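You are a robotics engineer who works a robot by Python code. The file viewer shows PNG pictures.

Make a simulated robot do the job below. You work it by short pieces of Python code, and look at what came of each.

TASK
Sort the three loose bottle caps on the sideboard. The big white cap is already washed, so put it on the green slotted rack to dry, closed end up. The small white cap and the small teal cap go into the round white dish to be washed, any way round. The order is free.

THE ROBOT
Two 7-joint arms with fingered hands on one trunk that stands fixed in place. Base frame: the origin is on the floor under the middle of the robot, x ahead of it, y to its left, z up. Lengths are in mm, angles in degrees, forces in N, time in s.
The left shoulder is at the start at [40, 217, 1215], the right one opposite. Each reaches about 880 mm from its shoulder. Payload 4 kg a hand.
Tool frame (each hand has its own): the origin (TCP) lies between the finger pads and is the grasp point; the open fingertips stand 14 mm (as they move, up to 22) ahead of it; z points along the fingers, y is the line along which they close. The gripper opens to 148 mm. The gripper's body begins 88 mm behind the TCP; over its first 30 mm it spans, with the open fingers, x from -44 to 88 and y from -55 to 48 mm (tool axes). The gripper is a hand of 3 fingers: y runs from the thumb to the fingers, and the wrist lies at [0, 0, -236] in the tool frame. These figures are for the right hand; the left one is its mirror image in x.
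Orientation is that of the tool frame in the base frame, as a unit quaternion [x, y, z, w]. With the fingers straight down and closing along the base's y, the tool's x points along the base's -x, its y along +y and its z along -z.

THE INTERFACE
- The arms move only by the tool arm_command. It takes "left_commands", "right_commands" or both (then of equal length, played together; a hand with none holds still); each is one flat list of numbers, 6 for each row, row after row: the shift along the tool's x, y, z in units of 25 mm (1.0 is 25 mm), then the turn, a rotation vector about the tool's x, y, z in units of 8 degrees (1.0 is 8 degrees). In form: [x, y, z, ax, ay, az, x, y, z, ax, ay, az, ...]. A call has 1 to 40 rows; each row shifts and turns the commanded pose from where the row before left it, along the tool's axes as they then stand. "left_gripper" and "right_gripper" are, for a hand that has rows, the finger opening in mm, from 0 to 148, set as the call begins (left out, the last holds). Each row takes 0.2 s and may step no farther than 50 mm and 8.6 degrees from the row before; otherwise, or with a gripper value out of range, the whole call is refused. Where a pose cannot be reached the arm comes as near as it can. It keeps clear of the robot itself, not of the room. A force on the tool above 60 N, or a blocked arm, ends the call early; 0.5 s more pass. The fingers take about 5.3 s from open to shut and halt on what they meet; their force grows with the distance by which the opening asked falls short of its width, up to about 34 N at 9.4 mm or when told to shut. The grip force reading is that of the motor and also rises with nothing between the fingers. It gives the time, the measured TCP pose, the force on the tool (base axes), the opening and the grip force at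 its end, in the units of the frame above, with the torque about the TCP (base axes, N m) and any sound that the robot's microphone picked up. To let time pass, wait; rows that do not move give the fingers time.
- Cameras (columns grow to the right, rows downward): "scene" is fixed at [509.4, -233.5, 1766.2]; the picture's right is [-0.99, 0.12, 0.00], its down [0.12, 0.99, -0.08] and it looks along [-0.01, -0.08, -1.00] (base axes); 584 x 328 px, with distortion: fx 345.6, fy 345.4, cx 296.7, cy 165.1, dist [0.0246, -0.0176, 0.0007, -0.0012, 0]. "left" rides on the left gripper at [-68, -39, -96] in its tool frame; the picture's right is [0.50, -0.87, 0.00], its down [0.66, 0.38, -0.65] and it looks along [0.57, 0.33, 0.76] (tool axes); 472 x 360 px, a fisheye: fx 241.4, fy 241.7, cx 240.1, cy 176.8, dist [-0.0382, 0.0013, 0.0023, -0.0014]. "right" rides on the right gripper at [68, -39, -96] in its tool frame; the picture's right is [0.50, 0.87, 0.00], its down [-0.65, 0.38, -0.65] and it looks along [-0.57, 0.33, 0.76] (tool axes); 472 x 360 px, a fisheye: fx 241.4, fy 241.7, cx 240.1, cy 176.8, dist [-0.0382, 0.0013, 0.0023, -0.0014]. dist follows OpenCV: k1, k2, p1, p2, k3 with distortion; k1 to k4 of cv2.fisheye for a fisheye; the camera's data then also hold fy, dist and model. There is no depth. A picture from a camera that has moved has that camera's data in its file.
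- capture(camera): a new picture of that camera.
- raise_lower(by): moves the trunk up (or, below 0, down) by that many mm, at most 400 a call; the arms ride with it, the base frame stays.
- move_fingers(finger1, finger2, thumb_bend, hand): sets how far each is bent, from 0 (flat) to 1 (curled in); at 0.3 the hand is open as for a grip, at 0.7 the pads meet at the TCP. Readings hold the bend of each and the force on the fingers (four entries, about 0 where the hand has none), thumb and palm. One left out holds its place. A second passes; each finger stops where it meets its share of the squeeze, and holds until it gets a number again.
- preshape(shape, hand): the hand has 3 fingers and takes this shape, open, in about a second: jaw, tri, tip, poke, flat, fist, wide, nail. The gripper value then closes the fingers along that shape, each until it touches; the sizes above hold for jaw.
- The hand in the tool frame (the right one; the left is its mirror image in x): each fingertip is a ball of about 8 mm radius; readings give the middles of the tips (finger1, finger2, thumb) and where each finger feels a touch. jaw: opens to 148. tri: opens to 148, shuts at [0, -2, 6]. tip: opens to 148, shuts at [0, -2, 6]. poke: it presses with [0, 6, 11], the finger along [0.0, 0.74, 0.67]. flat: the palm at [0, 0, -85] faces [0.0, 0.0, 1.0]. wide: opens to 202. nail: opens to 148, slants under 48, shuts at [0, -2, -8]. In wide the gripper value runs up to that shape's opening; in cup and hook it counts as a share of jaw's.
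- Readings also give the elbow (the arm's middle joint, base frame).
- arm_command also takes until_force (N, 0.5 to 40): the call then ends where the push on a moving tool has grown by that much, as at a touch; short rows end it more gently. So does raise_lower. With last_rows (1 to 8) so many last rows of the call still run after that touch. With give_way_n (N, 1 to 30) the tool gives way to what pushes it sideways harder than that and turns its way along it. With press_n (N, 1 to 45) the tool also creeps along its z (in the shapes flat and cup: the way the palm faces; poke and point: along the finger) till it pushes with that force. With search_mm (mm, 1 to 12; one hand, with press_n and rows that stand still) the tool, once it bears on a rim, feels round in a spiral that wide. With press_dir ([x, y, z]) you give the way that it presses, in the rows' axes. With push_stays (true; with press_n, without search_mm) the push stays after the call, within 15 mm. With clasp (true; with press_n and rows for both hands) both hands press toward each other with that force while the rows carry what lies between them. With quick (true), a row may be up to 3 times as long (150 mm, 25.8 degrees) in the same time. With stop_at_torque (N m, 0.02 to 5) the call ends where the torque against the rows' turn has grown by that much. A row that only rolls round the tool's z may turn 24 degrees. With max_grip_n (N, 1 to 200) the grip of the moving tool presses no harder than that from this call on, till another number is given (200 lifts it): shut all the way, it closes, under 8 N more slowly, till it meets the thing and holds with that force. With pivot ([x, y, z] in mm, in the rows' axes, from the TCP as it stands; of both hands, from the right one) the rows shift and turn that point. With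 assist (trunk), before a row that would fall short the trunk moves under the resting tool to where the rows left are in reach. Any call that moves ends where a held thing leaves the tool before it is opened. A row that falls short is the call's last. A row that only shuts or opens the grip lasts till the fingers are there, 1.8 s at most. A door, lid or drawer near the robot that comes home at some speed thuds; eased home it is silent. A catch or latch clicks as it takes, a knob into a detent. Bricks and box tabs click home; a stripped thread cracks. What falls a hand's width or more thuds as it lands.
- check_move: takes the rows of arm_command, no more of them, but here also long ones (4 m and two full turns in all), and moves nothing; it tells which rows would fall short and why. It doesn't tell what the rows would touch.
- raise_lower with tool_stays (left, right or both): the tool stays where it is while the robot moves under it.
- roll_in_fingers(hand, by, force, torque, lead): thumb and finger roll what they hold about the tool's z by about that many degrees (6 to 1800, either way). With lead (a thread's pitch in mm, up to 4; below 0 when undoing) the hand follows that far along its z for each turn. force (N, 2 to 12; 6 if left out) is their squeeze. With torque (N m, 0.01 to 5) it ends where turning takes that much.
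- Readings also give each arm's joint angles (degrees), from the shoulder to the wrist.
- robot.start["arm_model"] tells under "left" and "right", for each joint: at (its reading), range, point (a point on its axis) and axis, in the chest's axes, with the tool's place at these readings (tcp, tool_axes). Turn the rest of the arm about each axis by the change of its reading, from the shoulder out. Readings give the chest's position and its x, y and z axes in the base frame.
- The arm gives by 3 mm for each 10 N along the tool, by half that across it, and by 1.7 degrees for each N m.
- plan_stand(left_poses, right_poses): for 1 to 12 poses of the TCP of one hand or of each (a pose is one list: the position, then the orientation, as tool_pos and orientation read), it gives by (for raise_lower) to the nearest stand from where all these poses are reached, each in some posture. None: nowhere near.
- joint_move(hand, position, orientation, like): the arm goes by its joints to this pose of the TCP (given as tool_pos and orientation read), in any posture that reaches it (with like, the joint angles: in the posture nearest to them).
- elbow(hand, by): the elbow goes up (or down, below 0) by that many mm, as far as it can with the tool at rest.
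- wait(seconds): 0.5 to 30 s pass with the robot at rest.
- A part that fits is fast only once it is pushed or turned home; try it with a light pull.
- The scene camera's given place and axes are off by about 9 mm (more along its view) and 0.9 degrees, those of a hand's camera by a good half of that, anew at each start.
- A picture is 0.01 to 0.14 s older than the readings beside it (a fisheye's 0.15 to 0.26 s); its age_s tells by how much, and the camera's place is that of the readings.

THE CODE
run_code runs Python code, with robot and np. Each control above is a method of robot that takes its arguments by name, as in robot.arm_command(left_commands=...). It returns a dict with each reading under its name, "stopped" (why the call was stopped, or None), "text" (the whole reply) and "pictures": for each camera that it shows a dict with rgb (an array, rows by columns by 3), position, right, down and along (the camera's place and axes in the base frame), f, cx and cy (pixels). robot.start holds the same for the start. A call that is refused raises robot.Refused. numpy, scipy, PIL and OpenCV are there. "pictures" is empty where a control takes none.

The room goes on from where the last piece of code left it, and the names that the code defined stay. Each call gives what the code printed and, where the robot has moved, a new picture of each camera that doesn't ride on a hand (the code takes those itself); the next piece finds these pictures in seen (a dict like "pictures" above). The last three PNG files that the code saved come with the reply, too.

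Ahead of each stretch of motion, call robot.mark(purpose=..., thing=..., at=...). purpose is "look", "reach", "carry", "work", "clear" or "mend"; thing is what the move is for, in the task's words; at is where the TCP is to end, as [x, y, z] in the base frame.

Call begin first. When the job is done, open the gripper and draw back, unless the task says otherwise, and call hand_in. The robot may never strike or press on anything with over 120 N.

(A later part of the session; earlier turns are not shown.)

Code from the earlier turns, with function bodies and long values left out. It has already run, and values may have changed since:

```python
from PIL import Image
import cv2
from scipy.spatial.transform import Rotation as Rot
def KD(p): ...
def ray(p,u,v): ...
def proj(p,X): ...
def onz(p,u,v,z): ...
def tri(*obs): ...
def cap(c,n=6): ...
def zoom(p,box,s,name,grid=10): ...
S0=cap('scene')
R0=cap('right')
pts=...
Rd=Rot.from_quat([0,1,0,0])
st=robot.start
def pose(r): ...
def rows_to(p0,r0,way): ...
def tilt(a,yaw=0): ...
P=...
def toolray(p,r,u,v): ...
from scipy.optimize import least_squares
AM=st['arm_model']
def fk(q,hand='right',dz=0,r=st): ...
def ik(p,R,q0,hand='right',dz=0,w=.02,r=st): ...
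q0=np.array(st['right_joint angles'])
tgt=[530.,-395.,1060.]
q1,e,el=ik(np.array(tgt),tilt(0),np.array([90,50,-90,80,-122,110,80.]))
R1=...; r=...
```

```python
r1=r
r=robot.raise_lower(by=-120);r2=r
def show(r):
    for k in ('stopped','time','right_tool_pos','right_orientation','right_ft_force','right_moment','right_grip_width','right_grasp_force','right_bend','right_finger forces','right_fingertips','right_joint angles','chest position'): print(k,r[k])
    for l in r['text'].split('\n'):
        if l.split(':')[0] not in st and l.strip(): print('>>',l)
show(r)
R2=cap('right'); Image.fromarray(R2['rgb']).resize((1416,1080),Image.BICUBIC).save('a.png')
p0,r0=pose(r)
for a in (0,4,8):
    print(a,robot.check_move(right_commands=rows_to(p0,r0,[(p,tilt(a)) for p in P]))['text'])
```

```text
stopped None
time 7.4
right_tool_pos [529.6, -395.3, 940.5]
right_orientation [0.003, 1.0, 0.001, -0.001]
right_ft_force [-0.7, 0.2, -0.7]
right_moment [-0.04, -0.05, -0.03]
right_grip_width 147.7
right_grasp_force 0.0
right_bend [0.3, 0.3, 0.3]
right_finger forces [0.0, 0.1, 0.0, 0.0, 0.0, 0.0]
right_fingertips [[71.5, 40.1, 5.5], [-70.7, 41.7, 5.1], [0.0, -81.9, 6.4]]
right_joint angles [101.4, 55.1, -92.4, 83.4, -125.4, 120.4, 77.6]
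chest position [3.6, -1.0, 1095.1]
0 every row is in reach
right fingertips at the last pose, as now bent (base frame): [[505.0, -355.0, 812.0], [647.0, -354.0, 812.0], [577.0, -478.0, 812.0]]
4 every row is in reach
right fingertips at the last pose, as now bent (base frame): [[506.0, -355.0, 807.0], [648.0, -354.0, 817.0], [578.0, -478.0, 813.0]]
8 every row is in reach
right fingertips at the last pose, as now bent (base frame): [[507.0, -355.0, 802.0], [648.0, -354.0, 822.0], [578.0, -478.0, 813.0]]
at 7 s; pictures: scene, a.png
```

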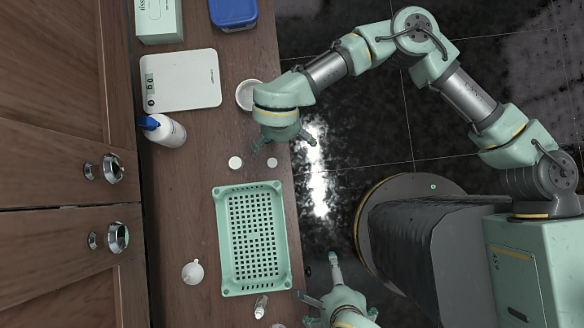

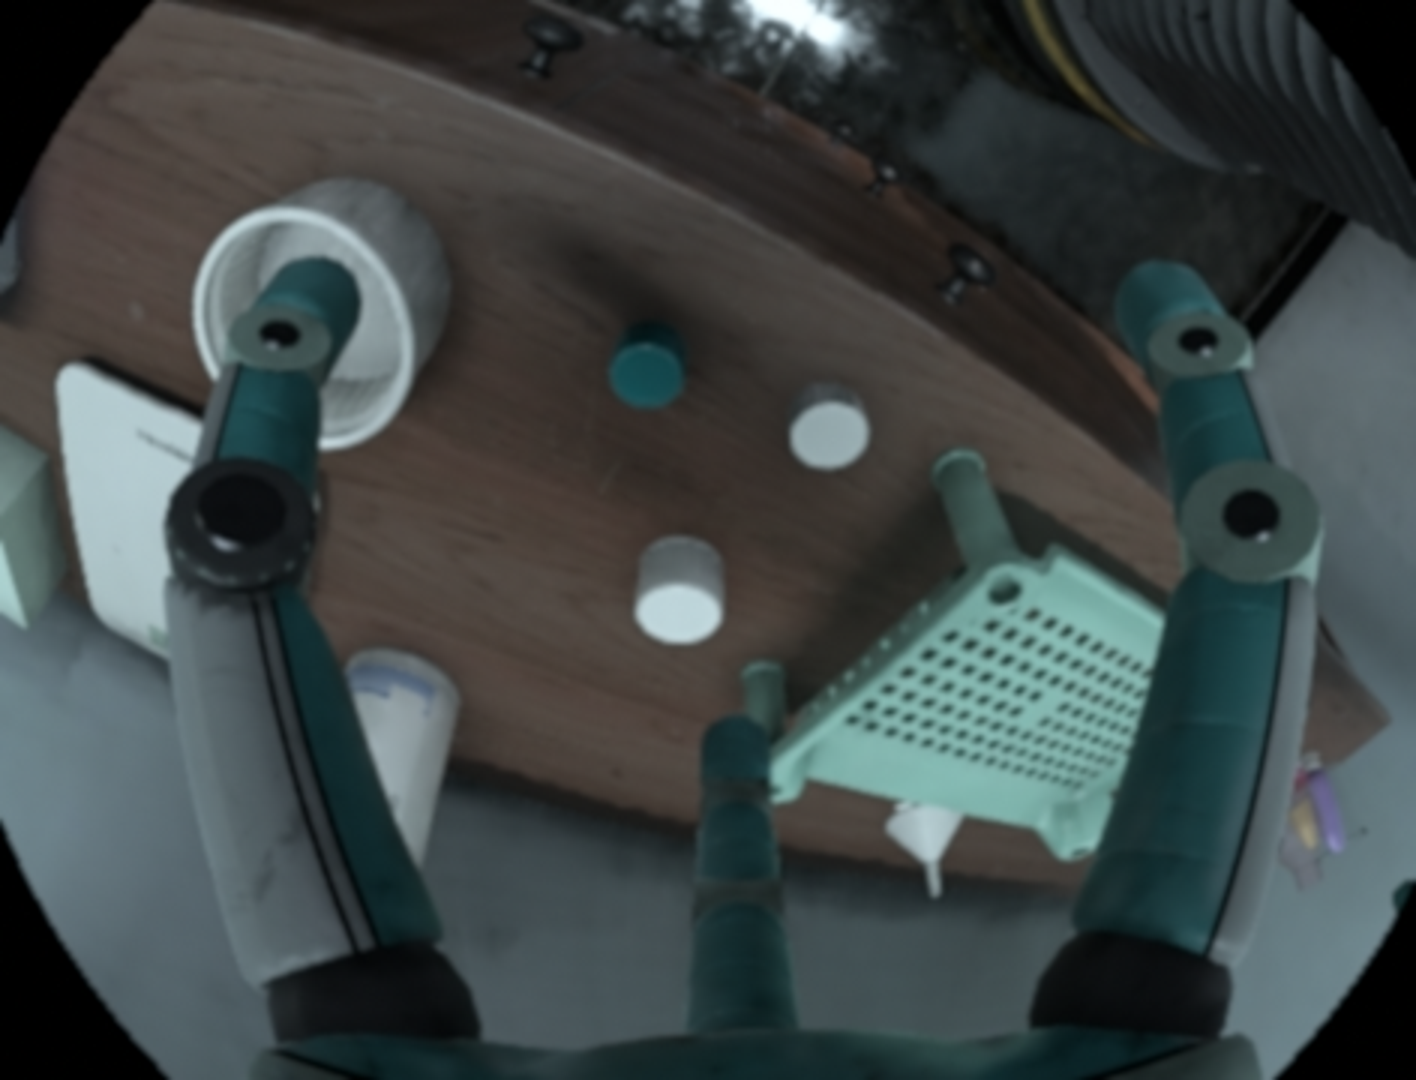

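```python
from scipy.ndimage import map_coordinates,gaussian_filter
def c3(u,v): return ((u+.5)/3-.5,(v+.5)/3-.5)
ob={'big':[(690,454),(679,612)],'sw':[(802,309),(829,434)],'teal':[(671,262),(646,374)],'rackNR':[(932,410),(1003,589)],'rackFL':[(1041,715),(1075,853)],'rackmid':[(992,557),(1038,709)]}
for k,(a,b) in ob.items(): print(k,tri((R0,*pts[k][1]),(R1,*c3(*a)),(R2,*c3(*b))),tri((S0,*pts[k][0]),(R0,*pts[k][1]),(R1,*c3(*a)),(R2,*c3(*b))))
def circ(c,rad,n=48):
    t=np.linspace(0,2*np.pi,n,endpoint=False);return np.array(c)+rad*np.stack([np.cos(t),np.sin(t),0*t],1)
def edges(p,c,rad,uv,kind,w=3.):
    im=p['rgb'].astype(float); g=im[...,1]+im[...,2]-(1.2*im[...,0] if kind=='teal' else 0)
    g=gaussian_filter(g,.6)
    q=proj(p,circ(c,rad))
    if uv is not None: q+=np.array(uv)-q.mean(0)
    tg=np.roll(q,-1,0)-np.roll(q,1,0);n=np.stack([tg[:,1],-tg[:,0]],1);n/=np.linalg.norm(n,axis=1)[:,None];n*=np.sign(((q-q.mean(0))*n).sum(1))[:,None]
    s=np.arange(-w,w+.01,.1);out=[]
    for a,b in zip(q,n):
        pp=a+s[:,None]*b;v=map_coordinates(g,[pp[:,1],pp[:,0]],order=3);out.append(pp[np.argmin(np.gradient(v))])
    return np.array(out)
C={'big':[666,-336,826.6,18.2],'sw':[567,-325.6,813,14.2],'teal':[576,-395.6,815.5,13.9],'dish':[598.4,-513.2,843,45]}
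views=[(S0,None),(R0,st),(R1,r1),(R2,r2)]
E=[]
for k in ('big','sw','teal'):
    for i,uv in enumerate([pts[k][0],pts[k][1],c3(*ob[k][0]),c3(*ob[k][1])]):
        E.append((k,i,edges(views[i][0],C[k][:3],C[k][3],uv,k,2.5)))
for i,uv in enumerate([pts['dish'][0],pts['dish'][1],c3(424,220),c3(305,327)]): E.append(('dish',i,edges(views[i][0],C['dish'][:3],45,uv,'dish',2.5)))
def corr(p,rr,x):
    q=dict(p)
    if rr is None: dp=x[6:9];dR=Rot.from_rotvec(x[9:12],degrees=True)
    else:
        Rt=pose(rr)[1];dp=Rt.apply(x[:3]);dR=Rot.from_rotvec(Rt.apply(x[3:6]),degrees=True)
    q['position']=p['position']+dp
    for k in ('right','down','along'): q[k]=dR.apply(p[k])
    return q
def rays(p,uv):
    K,D=KD(p);pt=np.array(uv,float)[:,None]
    n=(cv2.fisheye.undistortPoints(pt,K,D) if 'fish' in p['model'] else cv2.undistortPoints(pt,K,D))[:,0]
    d=n[:,:1]*p['right']+n[:,1:]*p['down']+p['along'];return d/np.linalg.norm(d,axis=1)[:,None]
TIP=[]
def solve():
    ks=list(C)
    def f(x):
        res=[x[:3]/3,x[3:6]/.35,x[6:9]/7,x[9:12]/.6]
        V=[corr(p,rr,x) for p,rr in views]
        for k,i,e in E:
            c=x[12+4*ks.index(k):][:4];p=V[i];d=rays(p,e);t=(c[2]-p['position'][2])/d[:,2];X=p['position']+d*t[:,None]
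            res.append((np.linalg.norm(X[:,:2]-c[:2],axis=1)-c[3])/t*p['f']/.6)
        for i,j,e in TIP:
            p=V[i];a,b=pose(views[i][1]);X=a+b.apply(views[i][1]['right_fingertips'][j])-p['position'];n=np.linalg.norm(X)
            res.append((np.arccos(rays(p,e)@X/n)-np.arcsin(x[-1]/n))*p['f']/1.5)
        res.append([x[-1]-8])
        return np.concatenate(res)
    s=least_squares(f,np.r_[np.zeros(12),np.concatenate([C[k] for k in ks]),8.],loss='cauchy',f_scale=1.,diff_step=None)
    print(s.x[:12].round(2),s.x[-1].round(2),'med',np.median(abs(s.fun)).round(2))
    for i,k in enumerate(ks): C[k]=s.x[12+4*i:][:4];print(k,C[k].round(1))
    return s.x
X=solve()
zoom(R2,(75,75,135,125),14,'a.png');zoom(R2,(360,75,420,125),14,'b.png');zoom(R1,(220,225,280,275),14,'c.png')
print(proj(R2,pose(r2)[0]+pose(r2)[1].apply(r2['right_fingertips'])))
```

```text
big (array([ 668. , -334.6,  824.9]), [0.6, 1.0, 1.4]) (array([ 666.1, -335.9,  827.4]), [1.2, 1.2, 1.4, 1.0])
sw (array([ 568.8, -324. ,  810.3]), [0.2, 1.4, 1.5]) (array([ 567.3, -325.4,  813.3]), [0.5, 0.8, 1.4, 1.5])
teal (array([ 578.1, -395. ,  813.5]), [0.5, 1.4, 1.8]) (array([ 576.4, -395.5,  816.3]), [0.4, 0.9, 1.3, 1.9])
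rackNR (array([ 561.4, -260.6,  868.4]), [0.5, 1.4, 1.5]) (array([ 559.5, -263.4,  871.8]), [0.7, 1.2, 1.2, 1.9])
rackFL (array([717.2,  -5.2, 868.4]), [1.1, 2.5, 3.3]) (array([715.1,  -9.7, 870.7]), [2.4, 2.3, 3.0, 2.7])
rackmid (array([ 638.3, -131.6,  830.8]), [0.9, 2.8, 3.4]) (array([ 636.8, -135. ,  833.5]), [2.3, 2.0, 3.3, 2.8])
[-0.18 -0.37  0.3   0.84 -0.75 -0.34 -1.37  1.04  8.18 -0.26 -0.16  1.13] 8.0 med 0.29
big [ 671.3 -338.   827.9   18.5]
sw [ 570.9 -329.2  814.2   14.6]
teal [ 581.  -399.3  817.7   12.8]
dish [ 606.1 -517.   846.3   45.8]
[[380.99090563  97.73134449]
 [240.5953187  247.47567941]
 [ 99.29880086  98.21567409]]
at 7 s; pictures: a.png, b.png, c.png
```

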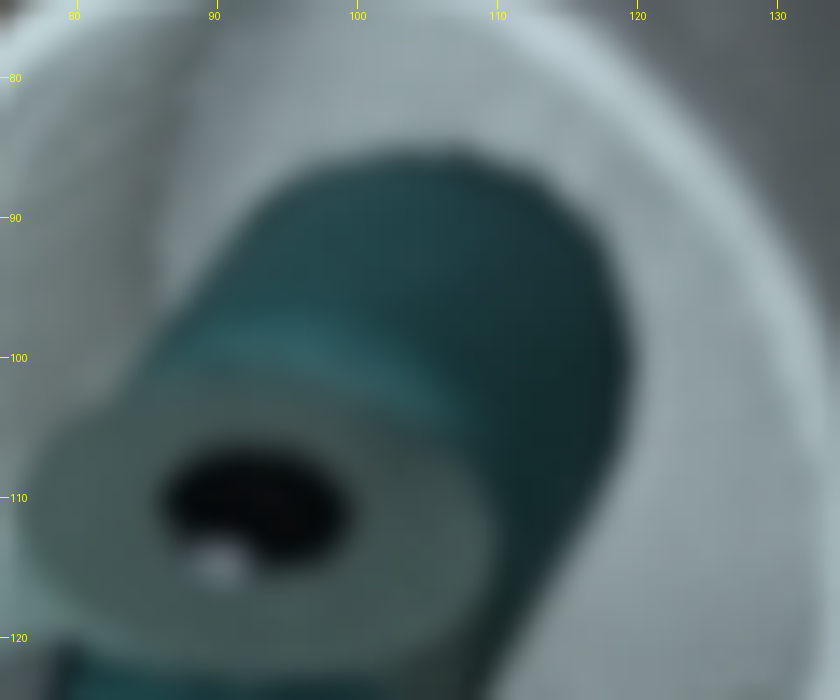

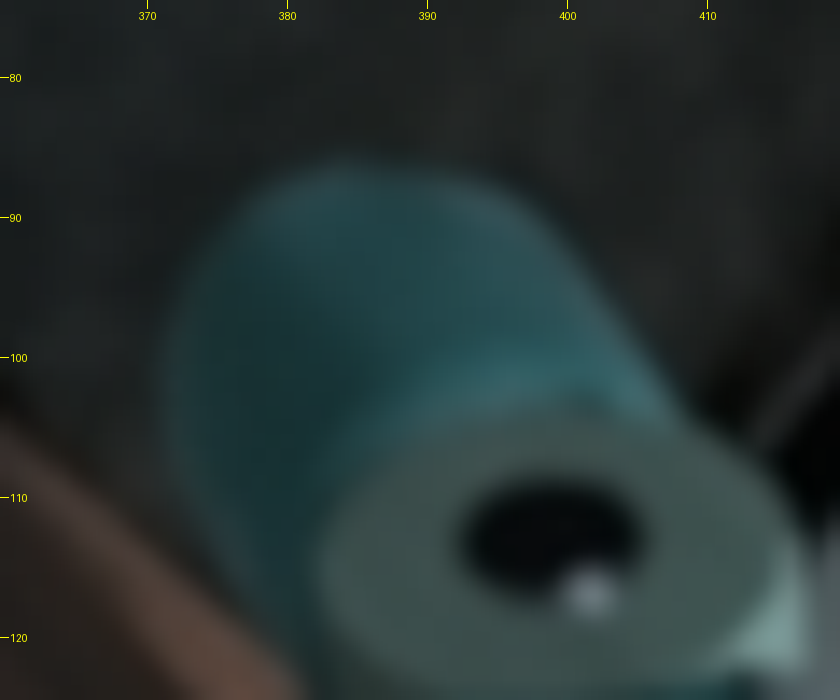

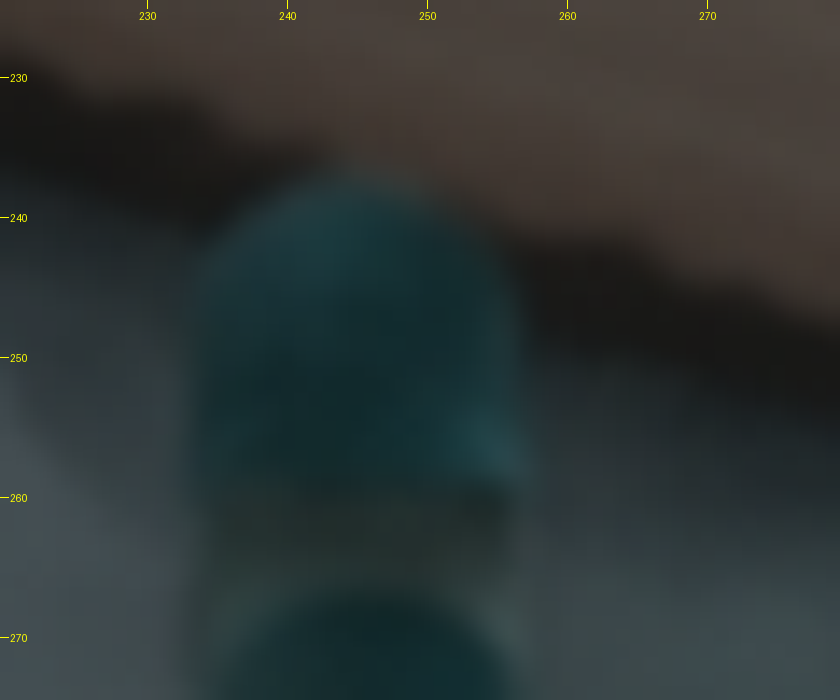

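```python
TIP=[(3,2,np.array([[97,86.5],[102,85],[108,85],[113,87.5],[117.3,91.5],[119.9,100],[118.5,107]])),
(3,0,np.array([[371.5,107],[371,100],[373.5,93],[378,88],[384,85.7],[392,86.3],[397,88.7]])),
(2,1,np.array([[233,250],[234,243],[238,239],[244,236.7],[250,238.3],[255,243],[257,250]]))]
X=solve()
from scipy.spatial.transform import Slerp
cmd=[np.array([530.,-395,940]),Rd]
def path(way,step=25,n=None):
    # smooth path through waypoints, eased
    from scipy.interpolate import PchipInterpolator
    W=np.array([cmd[0]]+[np.array(w,float) for w in way]);s=np.r_[0,np.cumsum(np.linalg.norm(np.diff(W,axis=0),axis=1))]
    n=n or max(2,int(np.ceil(s[-1]/step)));t=np.linspace(0,1,n+1)[1:];t=.5*t+.5*(3*t*t-2*t**3)
    return PchipInterpolator(s,W)(t*s[-1]),t
def go(way,R=None,step=25,n=None,hold=0,**kw):
    global r
    R=cmd[1] if R is None else R
    ps,t=path(way,step,n);sl=Slerp([0,1],Rot.concatenate([cmd[1],R]))
    rows=rows_to(cmd[0],cmd[1],[(p,sl(min(1,tt))) for p,tt in zip(ps,t)])+[0.]*6*hold
    r=robot.arm_command(right_commands=rows,**kw)
    cmd[0],cmd[1]=(ps[-1],R) if r['stopped'] is None else pose(r)
    show(r);return r
go([[668,-339,885]],n=12,right_gripper=56)
r3=r;R3=cap('right'); Image.fromarray(R3['rgb']).resize((1416,1080),Image.BICUBIC).save('a.png')
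```

```text
[ 0.07 -2.77 -1.22  0.84 -0.75 -0.33 -1.39  0.42  9.25 -0.36 -0.15  1.11] 8.49 med 0.3
big [ 671.  -340.4  829.4   18.5]
sw [ 570.7 -331.6  815.7   14.6]
teal [ 580.7 -401.7  819.2   12.8]
dish [ 605.8 -519.4  847.8   45.8]
stopped None
time 11.3
right_tool_pos [666.5, -339.5, 885.9]
right_orientation [0.003, 1.0, 0.001, -0.002]
right_ft_force [0.6, -0.2, 0.3]
right_moment [-0.02, -0.05, 0.01]
right_grip_width 55.4
right_grasp_force 0.1
right_bend [0.55, 0.55, 0.55]
right_finger forces [0.0, 0.0, 0.0, 0.1, 0.0, 0.0]
right_fingertips [[31.2, 18.3, 5.3], [-31.6, 18.0, 6.4], [-0.1, -36.1, 5.5]]
right_joint angles [93.7, 25.4, -93.3, 33.1, -123.1, 111.9, 61.3]
chest position [6.4, -1.9, 1095.2]
>> right joints allow a turn about the tool's z of: [120.0, -230.0]
at 11 s; pictures: scene, a.png
```

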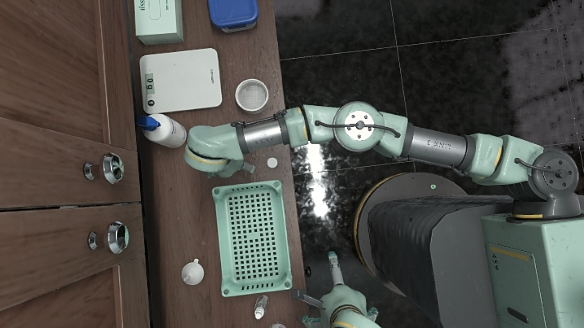

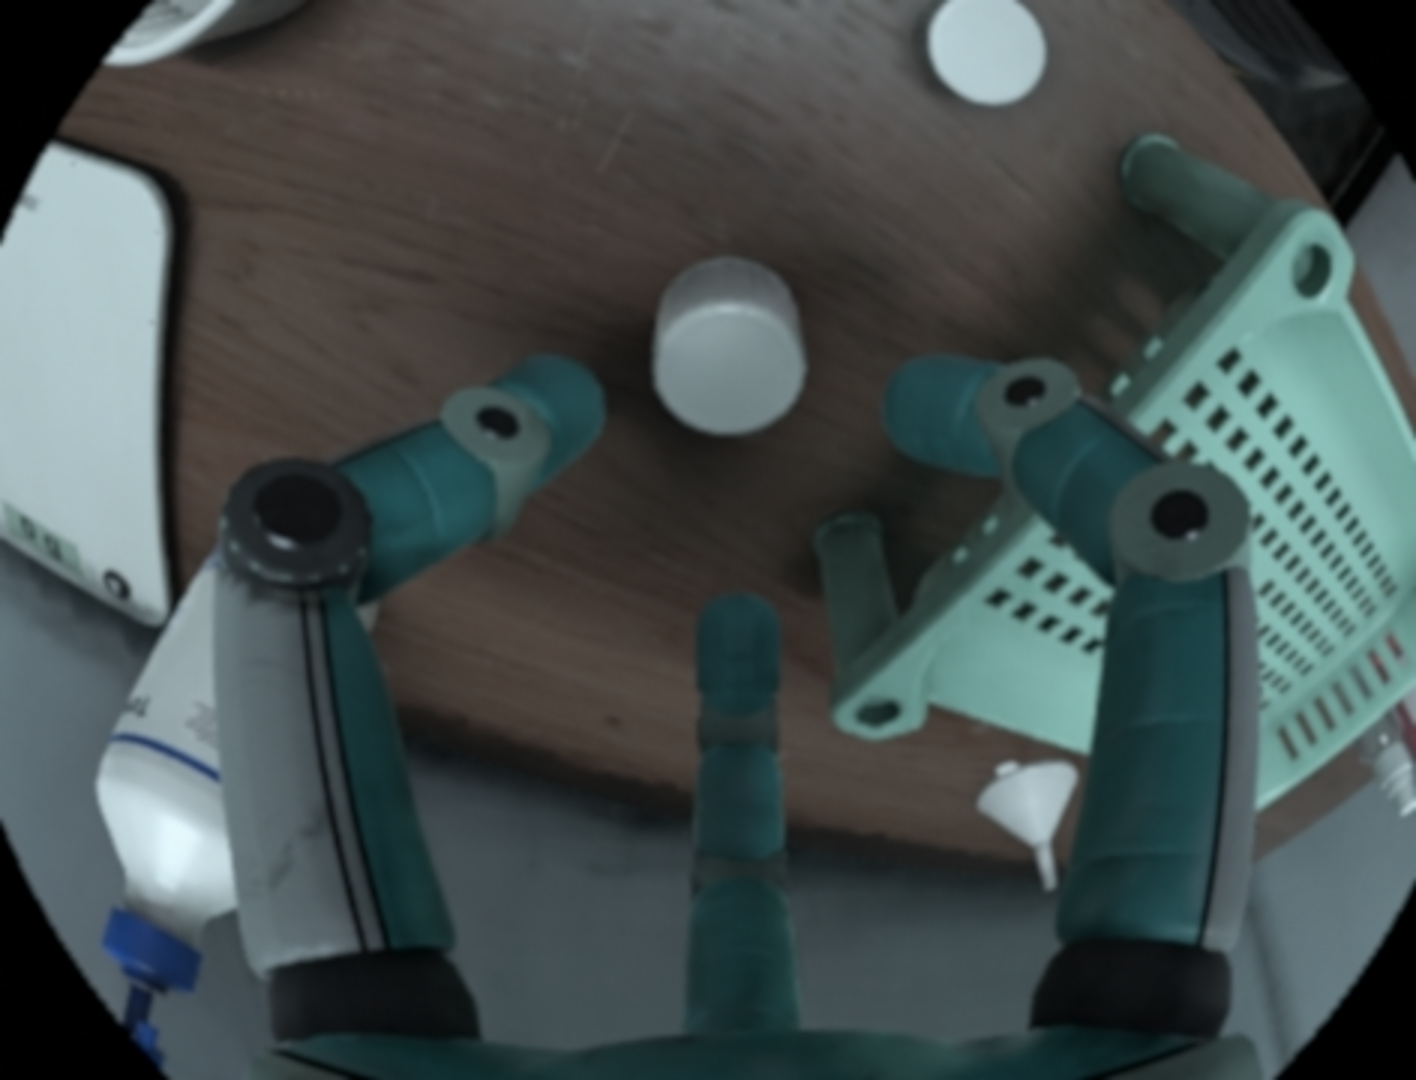

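```python
views.append((R3,r3))
E.append(('big',4,np.array([c3(*a) for a in [(653,365),(665,405),(695,429),(728,436),(765,428),(795,402),(807,370),(728,305),(690,313),(768,315)]]*3)))
E.append(('sw',4,edges(R3,C['sw'][:3],14.6,c3(987,48),'sw',3)))
TIP+=[(4,2,np.array([c3(*a) for a in [(548,353),(580,362),(600,385),(606,410),(595,440)]])),(4,0,np.array([c3(*a) for a in [(935,355),(902,367),(883,405),(892,440)]])),(4,1,np.array([c3(*a) for a in [(697,635),(708,603),(738,591),(768,603),(780,635)]]))]
X=solve()
V=[corr(p,rr,X) for p,rr in views]
def ztable(i,k,vtop):
    zs=np.arange(785,815,.25);return zs[np.argmin([abs(proj(V[i],circ([*C[k][:2],z],C[k][3]))[:,1].min()-vtop) for z in zs])]
print(ztable(4,'big',c3(0,256)[1]),ztable(3,'big',c3(0,536)[1]),ztable(3,'sw',c3(0,383)[1]),ztable(3,'teal',c3(0,320)[1]))
for k,(a,b) in ob.items():
    if 'rack' in k: print(k,tri((V[0],*pts[k][0]),(V[1],*pts[k][1]),(V[2],*c3(*a)),(V[3],*c3(*b))))
print(tri((V[0],216.3,191),(V[2],*c3(762,610)),(V[4],*c3(878,713))))
print(onz(V[0],234.5,184.5,873),onz(V[0],276,179.3,873))
zoom(R2,(190,95,300,170),10,'a.png')
```

```text
[-0.36 -3.71 -1.16  0.74 -0.77 -0.59 -1.99 -2.03 11.42 -0.21 -0.12  1.48] 8.54 med 0.39
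big [ 671.6 -339.2  829.1   18.5]
sw [ 569.9 -331.5  817.1   14.5]
teal [ 580.9 -401.6  819.6   12.8]
dish [ 606.6 -519.   847.9   45.7]
795.75 799.0 802.75 801.0
rackNR (array([ 561.3, -268.5,  872.4]), [0.4, 1.6, 0.3, 1.3])
rackFL (array([715.8,  -8.8, 867.9]), [1.9, 0.4, 1.1, 2.7])
rackmid (array([ 638.4, -137.7,  831.8]), [0.6, 0.6, 1.6, 2.4])
(array([ 717. , -264.4,  873. ]), [0.3, 0.7, 0.6])
[ 668.82285365 -276.6722795   873.        ] [ 559.7597173  -279.64524524  873.        ]
at 11 s; pictures: a.png
```

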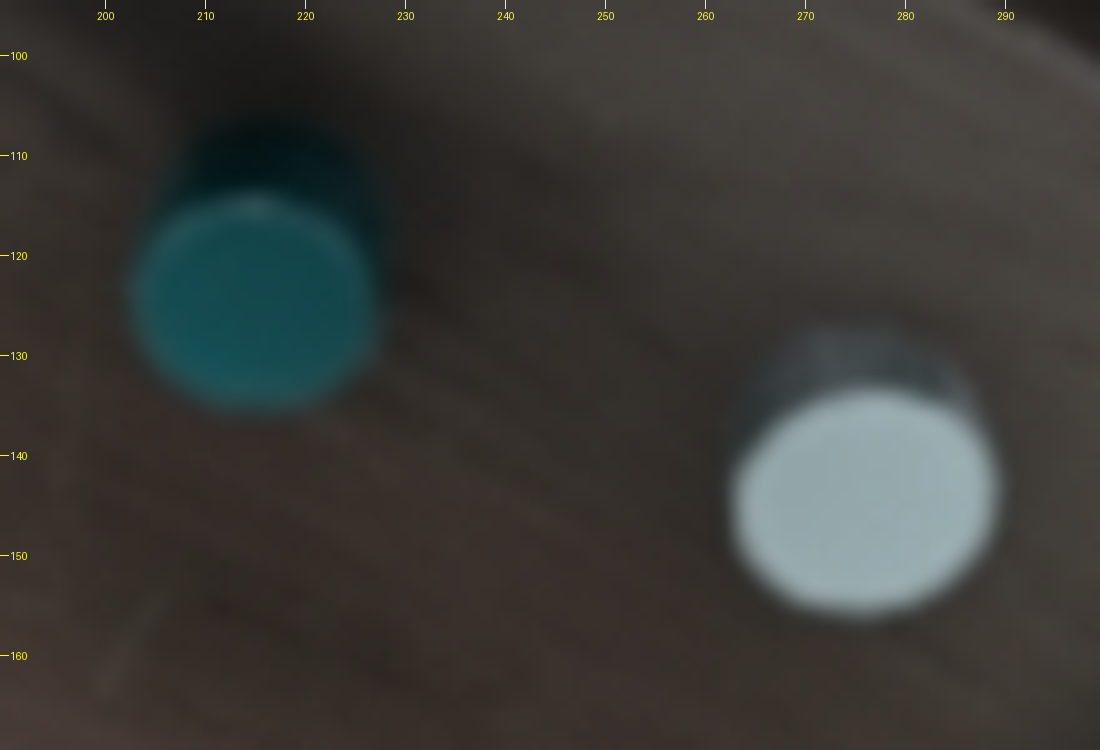

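```python
robot.mark(purpose='reach',thing='big white cap',at=[671,-339,822])
go([[672,-338.5,821]],n=6)
def grip(w,n=1,**kw):
    global r
    r=robot.arm_command(right_commands=[0.]*6*n,right_gripper=w,**kw);show(r);return r
def look(name='a.png'):
    p=cap('right');Image.fromarray(p['rgb']).resize((1416,1080),Image.BICUBIC).save(name);return p
r4=r;R4=look('a.png')
if r['stopped'] is None and max(r['right_finger forces'])<1:
    grip(0,max_grip_n=8);r5=r;R5=look('b.png')
```

```text
stopped None
time 12.9
right_tool_pos [671.7, -338.8, 822.8]
right_orientation [0.003, 1.0, 0.002, -0.002]
right_ft_force [-0.3, 0.7, 0.7]
right_moment [-0.02, 0.02, -0.01]
right_grip_width 55.4
right_grasp_force 0.1
right_bend [0.55, 0.55, 0.55]
right_finger forces [0.0, 0.0, 0.0, 0.1, 0.0, 0.1]
right_fingertips [[31.2, 18.3, 5.3], [-31.6, 18.0, 6.4], [-0.1, -36.1, 5.5]]
right_joint angles [87.2, 23.0, -91.3, 27.7, -121.8, 104.6, 62.0]
chest position [6.6, -1.8, 1095.2]
>> right joints allow a turn about the tool's z of: [110.0, -230.0]
stopped None
time 14.3
right_tool_pos [671.6, -338.8, 822.6]
right_orientation [0.003, 1.0, 0.001, -0.002]
right_ft_force [-0.1, -0.4, 0.3]
right_moment [0.02, 0.02, -0.01]
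right_grip_width 33.5
right_grasp_force 8.1
right_bend [0.61, 0.62, 0.61]
right_finger forces [7.3, 6.7, 0.0, 0.1, 6.9, 0.0]
right_fingertips [[20.9, 13.3, 6.7], [-20.0, 11.9, 4.3], [0.1, -24.3, 6.1]]
right_joint angles [87.2, 23.1, -91.3, 27.9, -121.8, 104.6, 62.1]
chest position [6.6, -1.8, 1095.2]
>> left_mean force: [-0.14, -0.09, -0.04]
>> right_mean force: [0.0, -0.12, 0.19]
>> right_touch: [[16.0, 9.7, 6.0], [-14.8, 8.8, 5.4], [0.6, -19.1, 5.7]]
>> right joints allow a turn about the tool's z of: [110.0, -230.0]
at 14 s; pictures: scene, a.png, b.png
```

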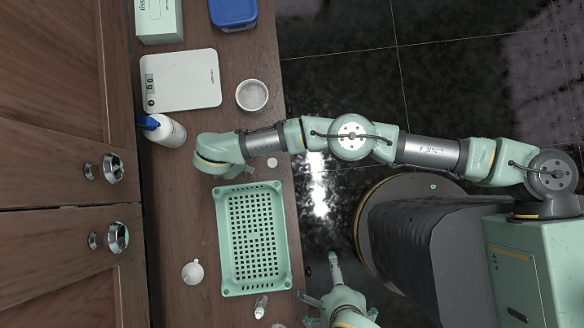

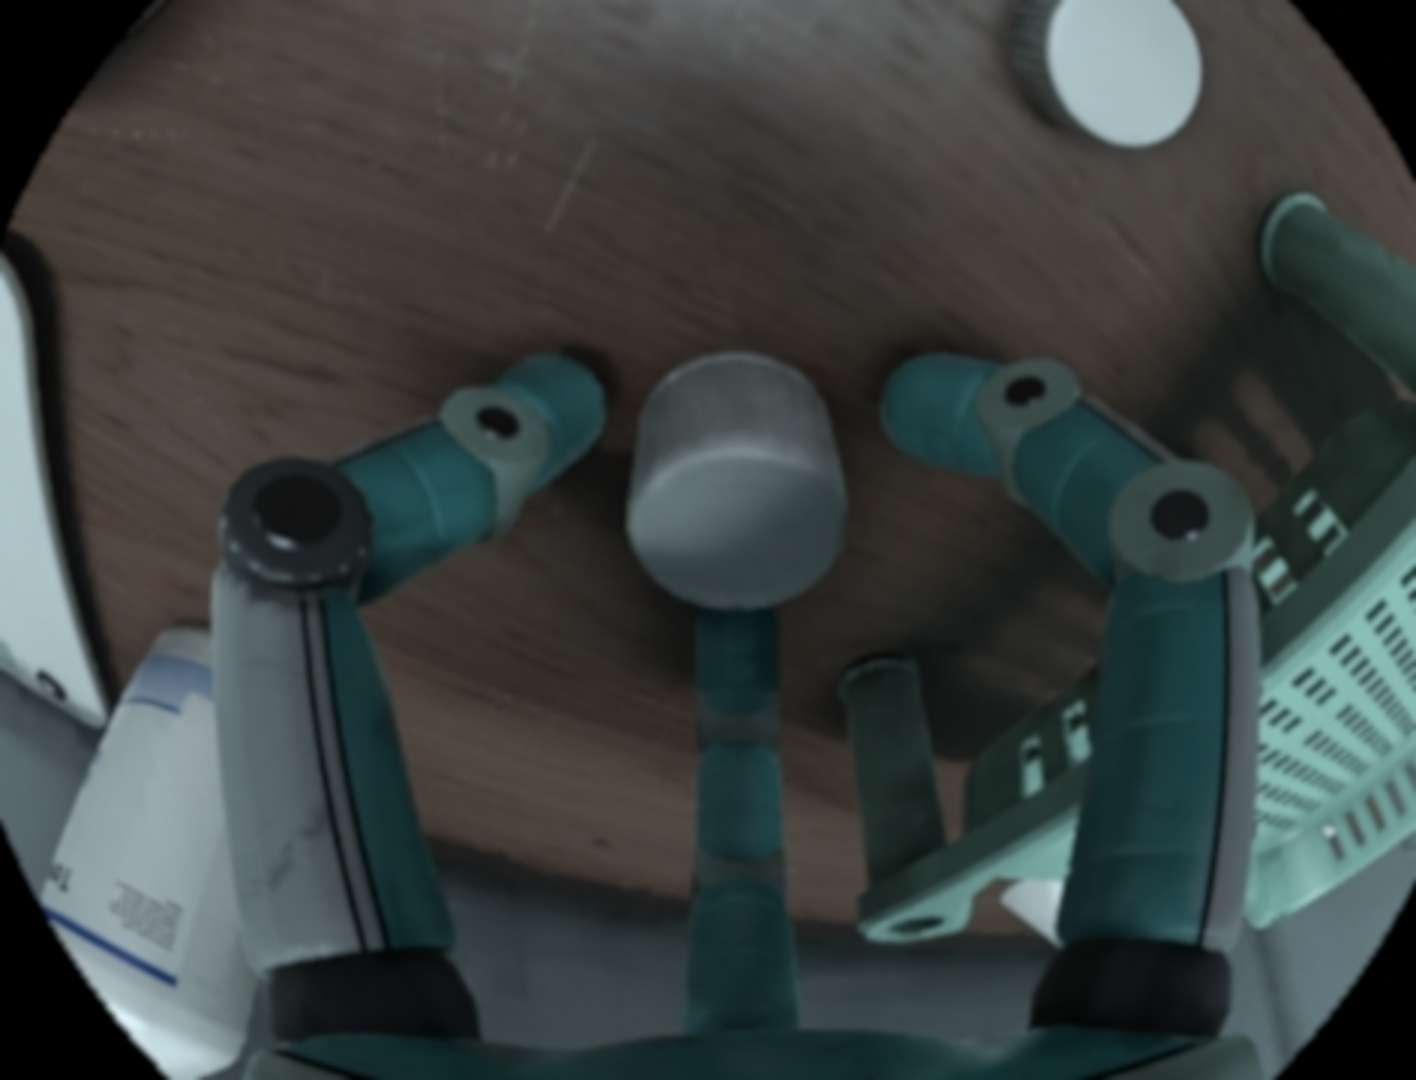

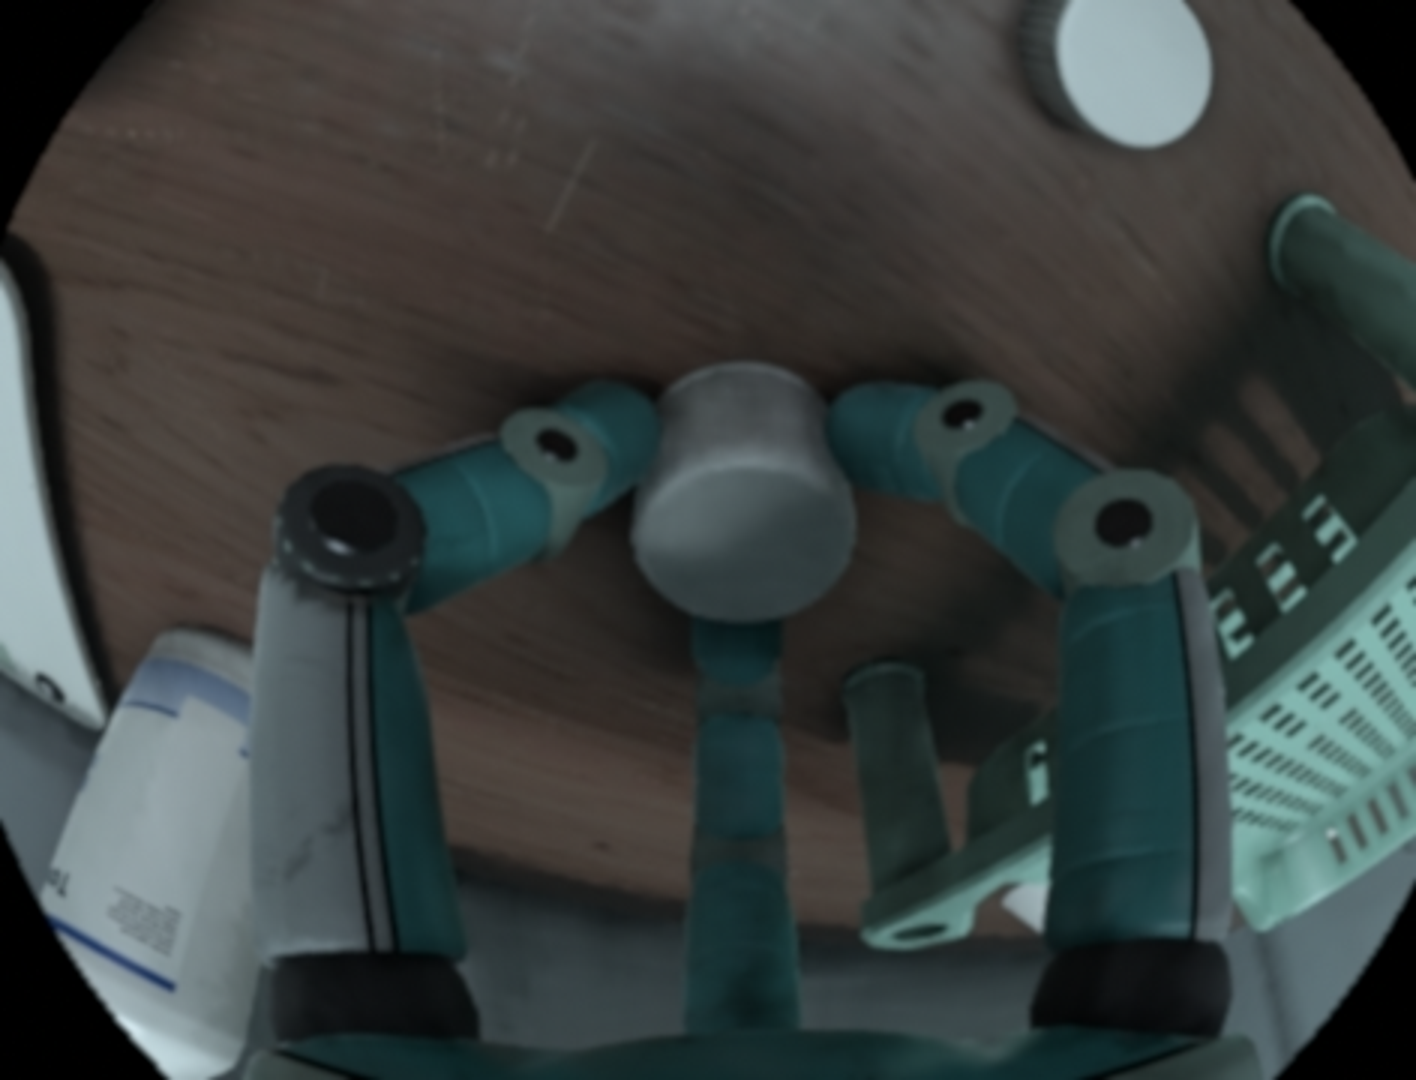

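```python
robot.mark(purpose='carry',thing='big white cap',at=[638,-145,855])
go([[671,-337,885],[664,-300,925],[645,-190,920],[638,-147,890],[638,-145,870]],step=24)
r6=r;R6=look('a.png')
if r['stopped'] is None:
    go([[638,-145,846]],n=10,until_force=2);r7=r;R7=look('b.png')
```

```text
stopped None
time 18.4
right_tool_pos [639.1, -144.6, 871.9]
right_orientation [0.002, 1.0, 0.001, -0.002]
right_ft_force [0.5, -1.1, 0.1]
right_moment [0.01, 0.01, -0.01]
right_grip_width 33.7
right_grasp_force 6.4
right_bend [0.61, 0.62, 0.61]
right_finger forces [6.8, 5.6, 0.1, 0.0, 6.1, 0.0]
right_fingertips [[21.8, 12.5, 5.7], [-19.7, 11.9, 5.3], [0.1, -24.3, 6.1]]
right_joint angles [91.6, 17.0, -90.1, 55.5, -124.9, 110.8, 92.7]
chest position [7.0, -2.0, 1096.4]
>> right_touch: [[17.4, 9.6, 6.2], [-14.4, 9.8, 6.5], [1.0, -19.6, 5.8]]
>> right joints allow a turn about the tool's z of: [90.0, -260.0]
stopped stopped in row 8 (right hand): the force on the tool changed by as much as was asked; the commanded pose now lies on the row's line, as far along as the tool got
time 20.6
right_tool_pos [639.3, -144.8, 857.1]
right_orientation [0.003, 1.0, 0.001, -0.002]
right_ft_force [-0.2, 0.3, 0.7]
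right_moment [-0.02, 0.01, -0.02]
right_grip_width 33.3
right_grasp_force 6.7
right_bend [0.61, 0.62, 0.61]
right_finger forces [6.2, 5.2, 0.0, 0.1, 5.9, 0.0]
right_fingertips [[21.8, 12.5, 5.7], [-19.7, 11.9, 5.3], [0.1, -24.3, 6.1]]
right_joint angles [90.1, 17.2, -89.9, 56.1, -125.2, 109.4, 93.8]
chest position [7.0, -1.9, 1096.4]
>> right_touch: [[15.7, 8.8, 6.8], [-14.8, 8.9, 6.4], [1.3, -18.9, 6.0]]
>> right joints allow a turn about the tool's z of: [90.0, -270.0]
>> stopped in row 8 (right hand): the force on the tool changed by as much as was asked; the commanded pose now lies on the row's line, as far along as the tool got
at 21 s; pictures: scene, a.png, b.png
```

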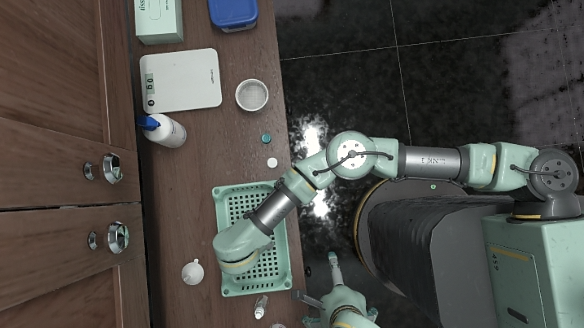

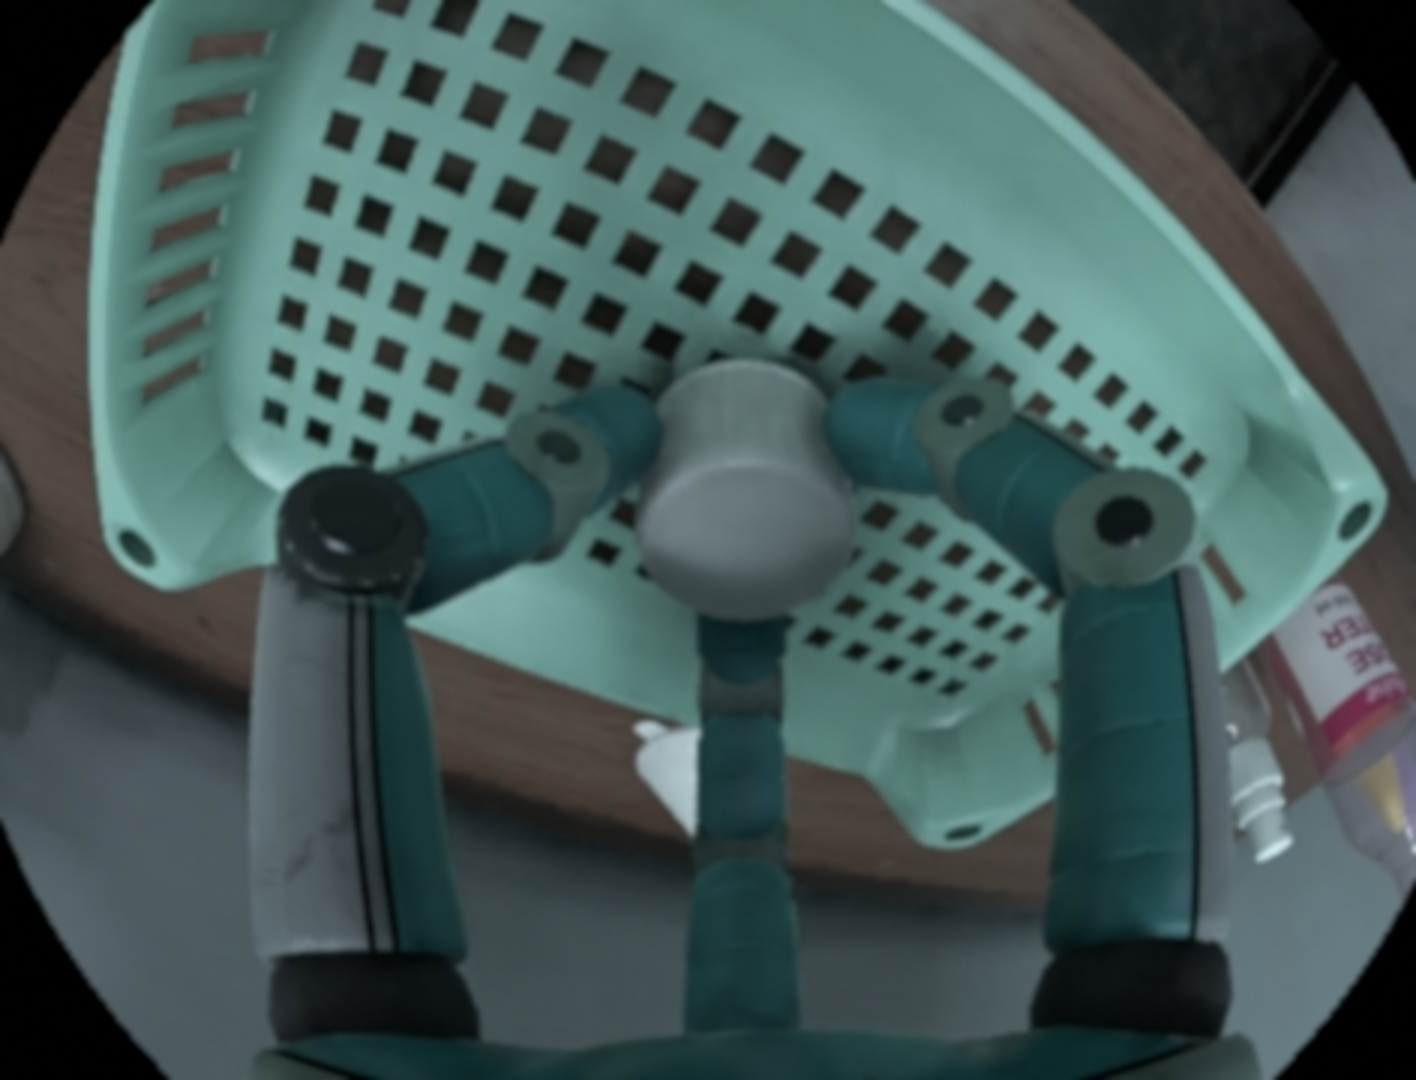

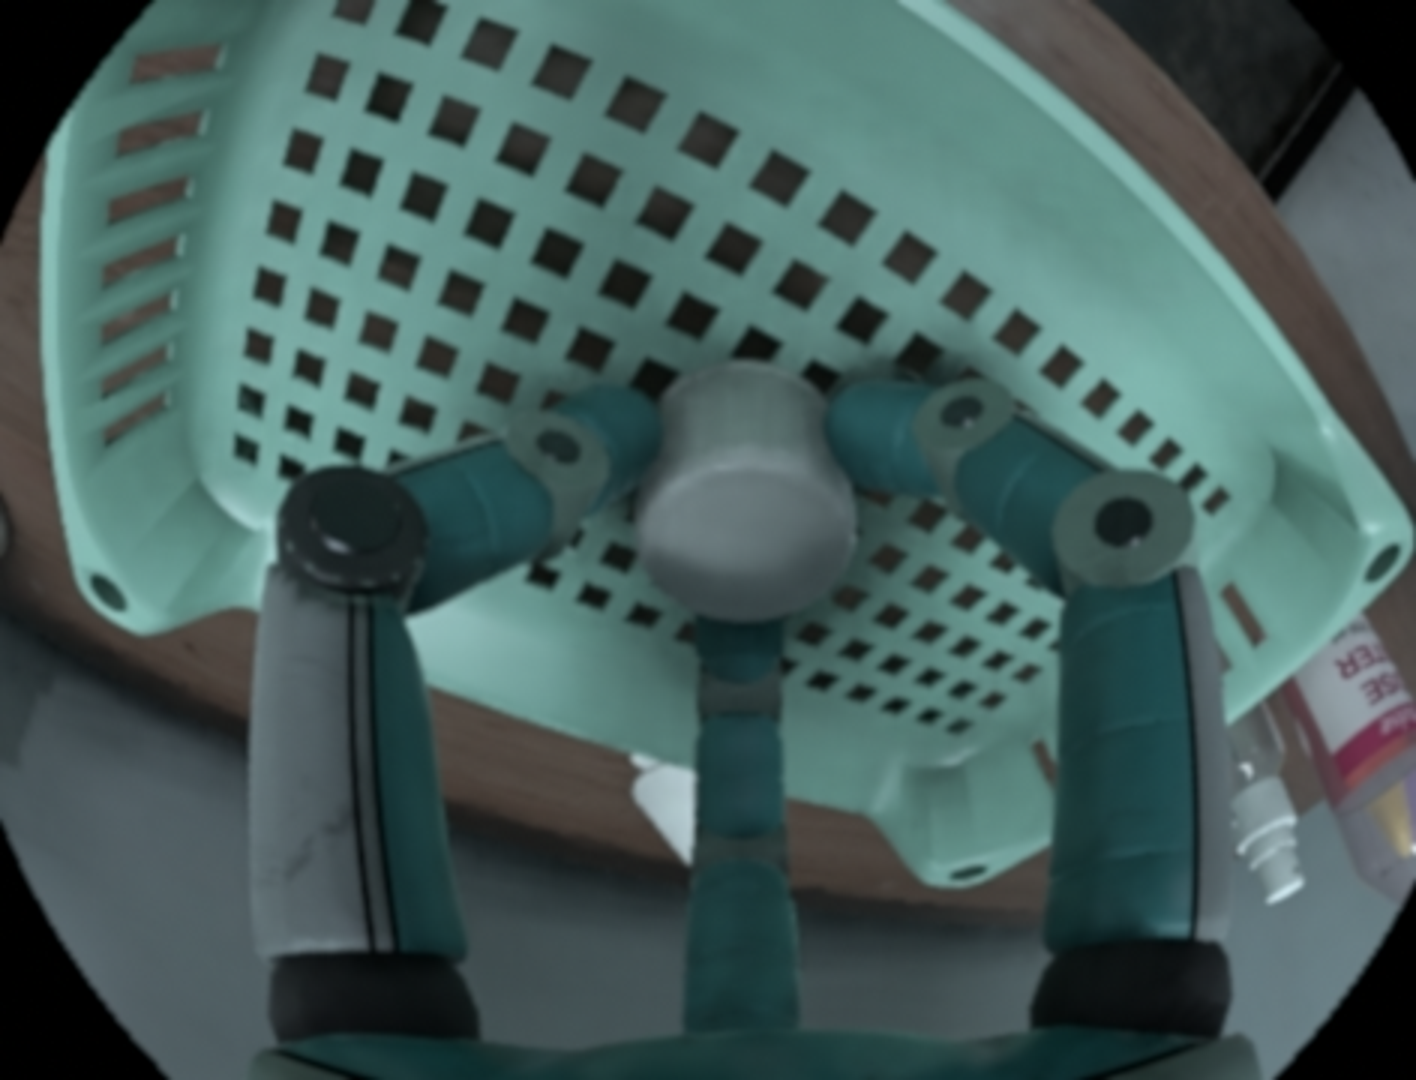

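```python
views.append((R5,r5))
e=edges(R5,C['sw'][:3],14.6,c3(1134,58),'sw',3);E.append(('sw',5,e[e[:,1]>4]))
X=solve();V=[corr(p,rr,X) for p,rr in views]
print('table',ztable(5,'big',c3(0,361)[1]),ztable(3,'big',c3(0,536)[1]),ztable(3,'sw',127),ztable(3,'teal',106.3))
robot.mark(purpose='clear',thing='big white cap',at=[636,-150,905])
grip(48)
robot.mark(purpose='reach',thing='small white cap',at=[570,-331,816])
go([[638,-147,895],[620,-195,918],[580,-305,912],[571,-332,885],[570,-332,858]],step=24,hold=1)
r8=r;R8=look('a.png')
```

```text
[-0.31 -3.6  -1.19  0.78 -0.77 -0.56 -1.41 -0.68 12.3  -0.26 -0.13  1.29] 8.55 med 0.38
big [ 671.9 -339.3  828.7   18.5]
sw [ 570.8 -331.2  815.3   14.6]
teal [ 581.1 -401.7  819.1   12.8]
dish [ 606.5 -519.2  847.9   45.7]
table 802.75 798.5 800.5 800.5
stopped None
time 21.7
right_tool_pos [639.2, -144.9, 856.9]
right_orientation [0.003, 1.0, 0.001, -0.002]
right_ft_force [-0.6, -0.1, -0.4]
right_moment [0.01, -0.02, 0.04]
right_grip_width 47.6
right_grasp_force 0.0
right_bend [0.57, 0.57, 0.57]
right_finger forces [0.0, 0.0, 0.0, 0.0, 0.0, 0.1]
right_fingertips [[28.4, 15.8, 6.5], [-27.4, 16.2, 6.3], [0.3, -31.6, 6.1]]
right_joint angles [90.1, 17.2, -89.9, 56.2, -125.2, 109.4, 93.9]
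chest position [7.0, -2.0, 1096.4]
>> left_mean force: [-0.1, 0.05, 0.09]
>> right_mean force: [0.14, -0.03, 0.22]
>> right joints allow a turn about the tool's z of: [90.0, -270.0]
stopped None
time 25.1
right_tool_pos [568.0, -333.8, 857.1]
right_orientation [0.003, 1.0, 0.001, -0.002]
right_ft_force [-0.1, 0.9, -0.5]
right_moment [0.02, 0.0, 0.01]
right_grip_width 48.1
right_grasp_force 0.1
right_bend [0.57, 0.57, 0.57]
right_finger forces [0.1, 0.0, 0.0, 0.0, 0.0, 0.0]
right_fingertips [[28.4, 15.8, 6.5], [-27.4, 16.2, 6.3], [0.3, -31.6, 6.1]]
right_joint angles [91.0, 46.2, -91.6, 79.3, -123.7, 108.1, 88.7]
chest position [6.0, -2.0, 1094.9]
>> right joints allow a turn about the tool's z of: [100.0, -260.0]
at 25 s; pictures: scene, a.png
```

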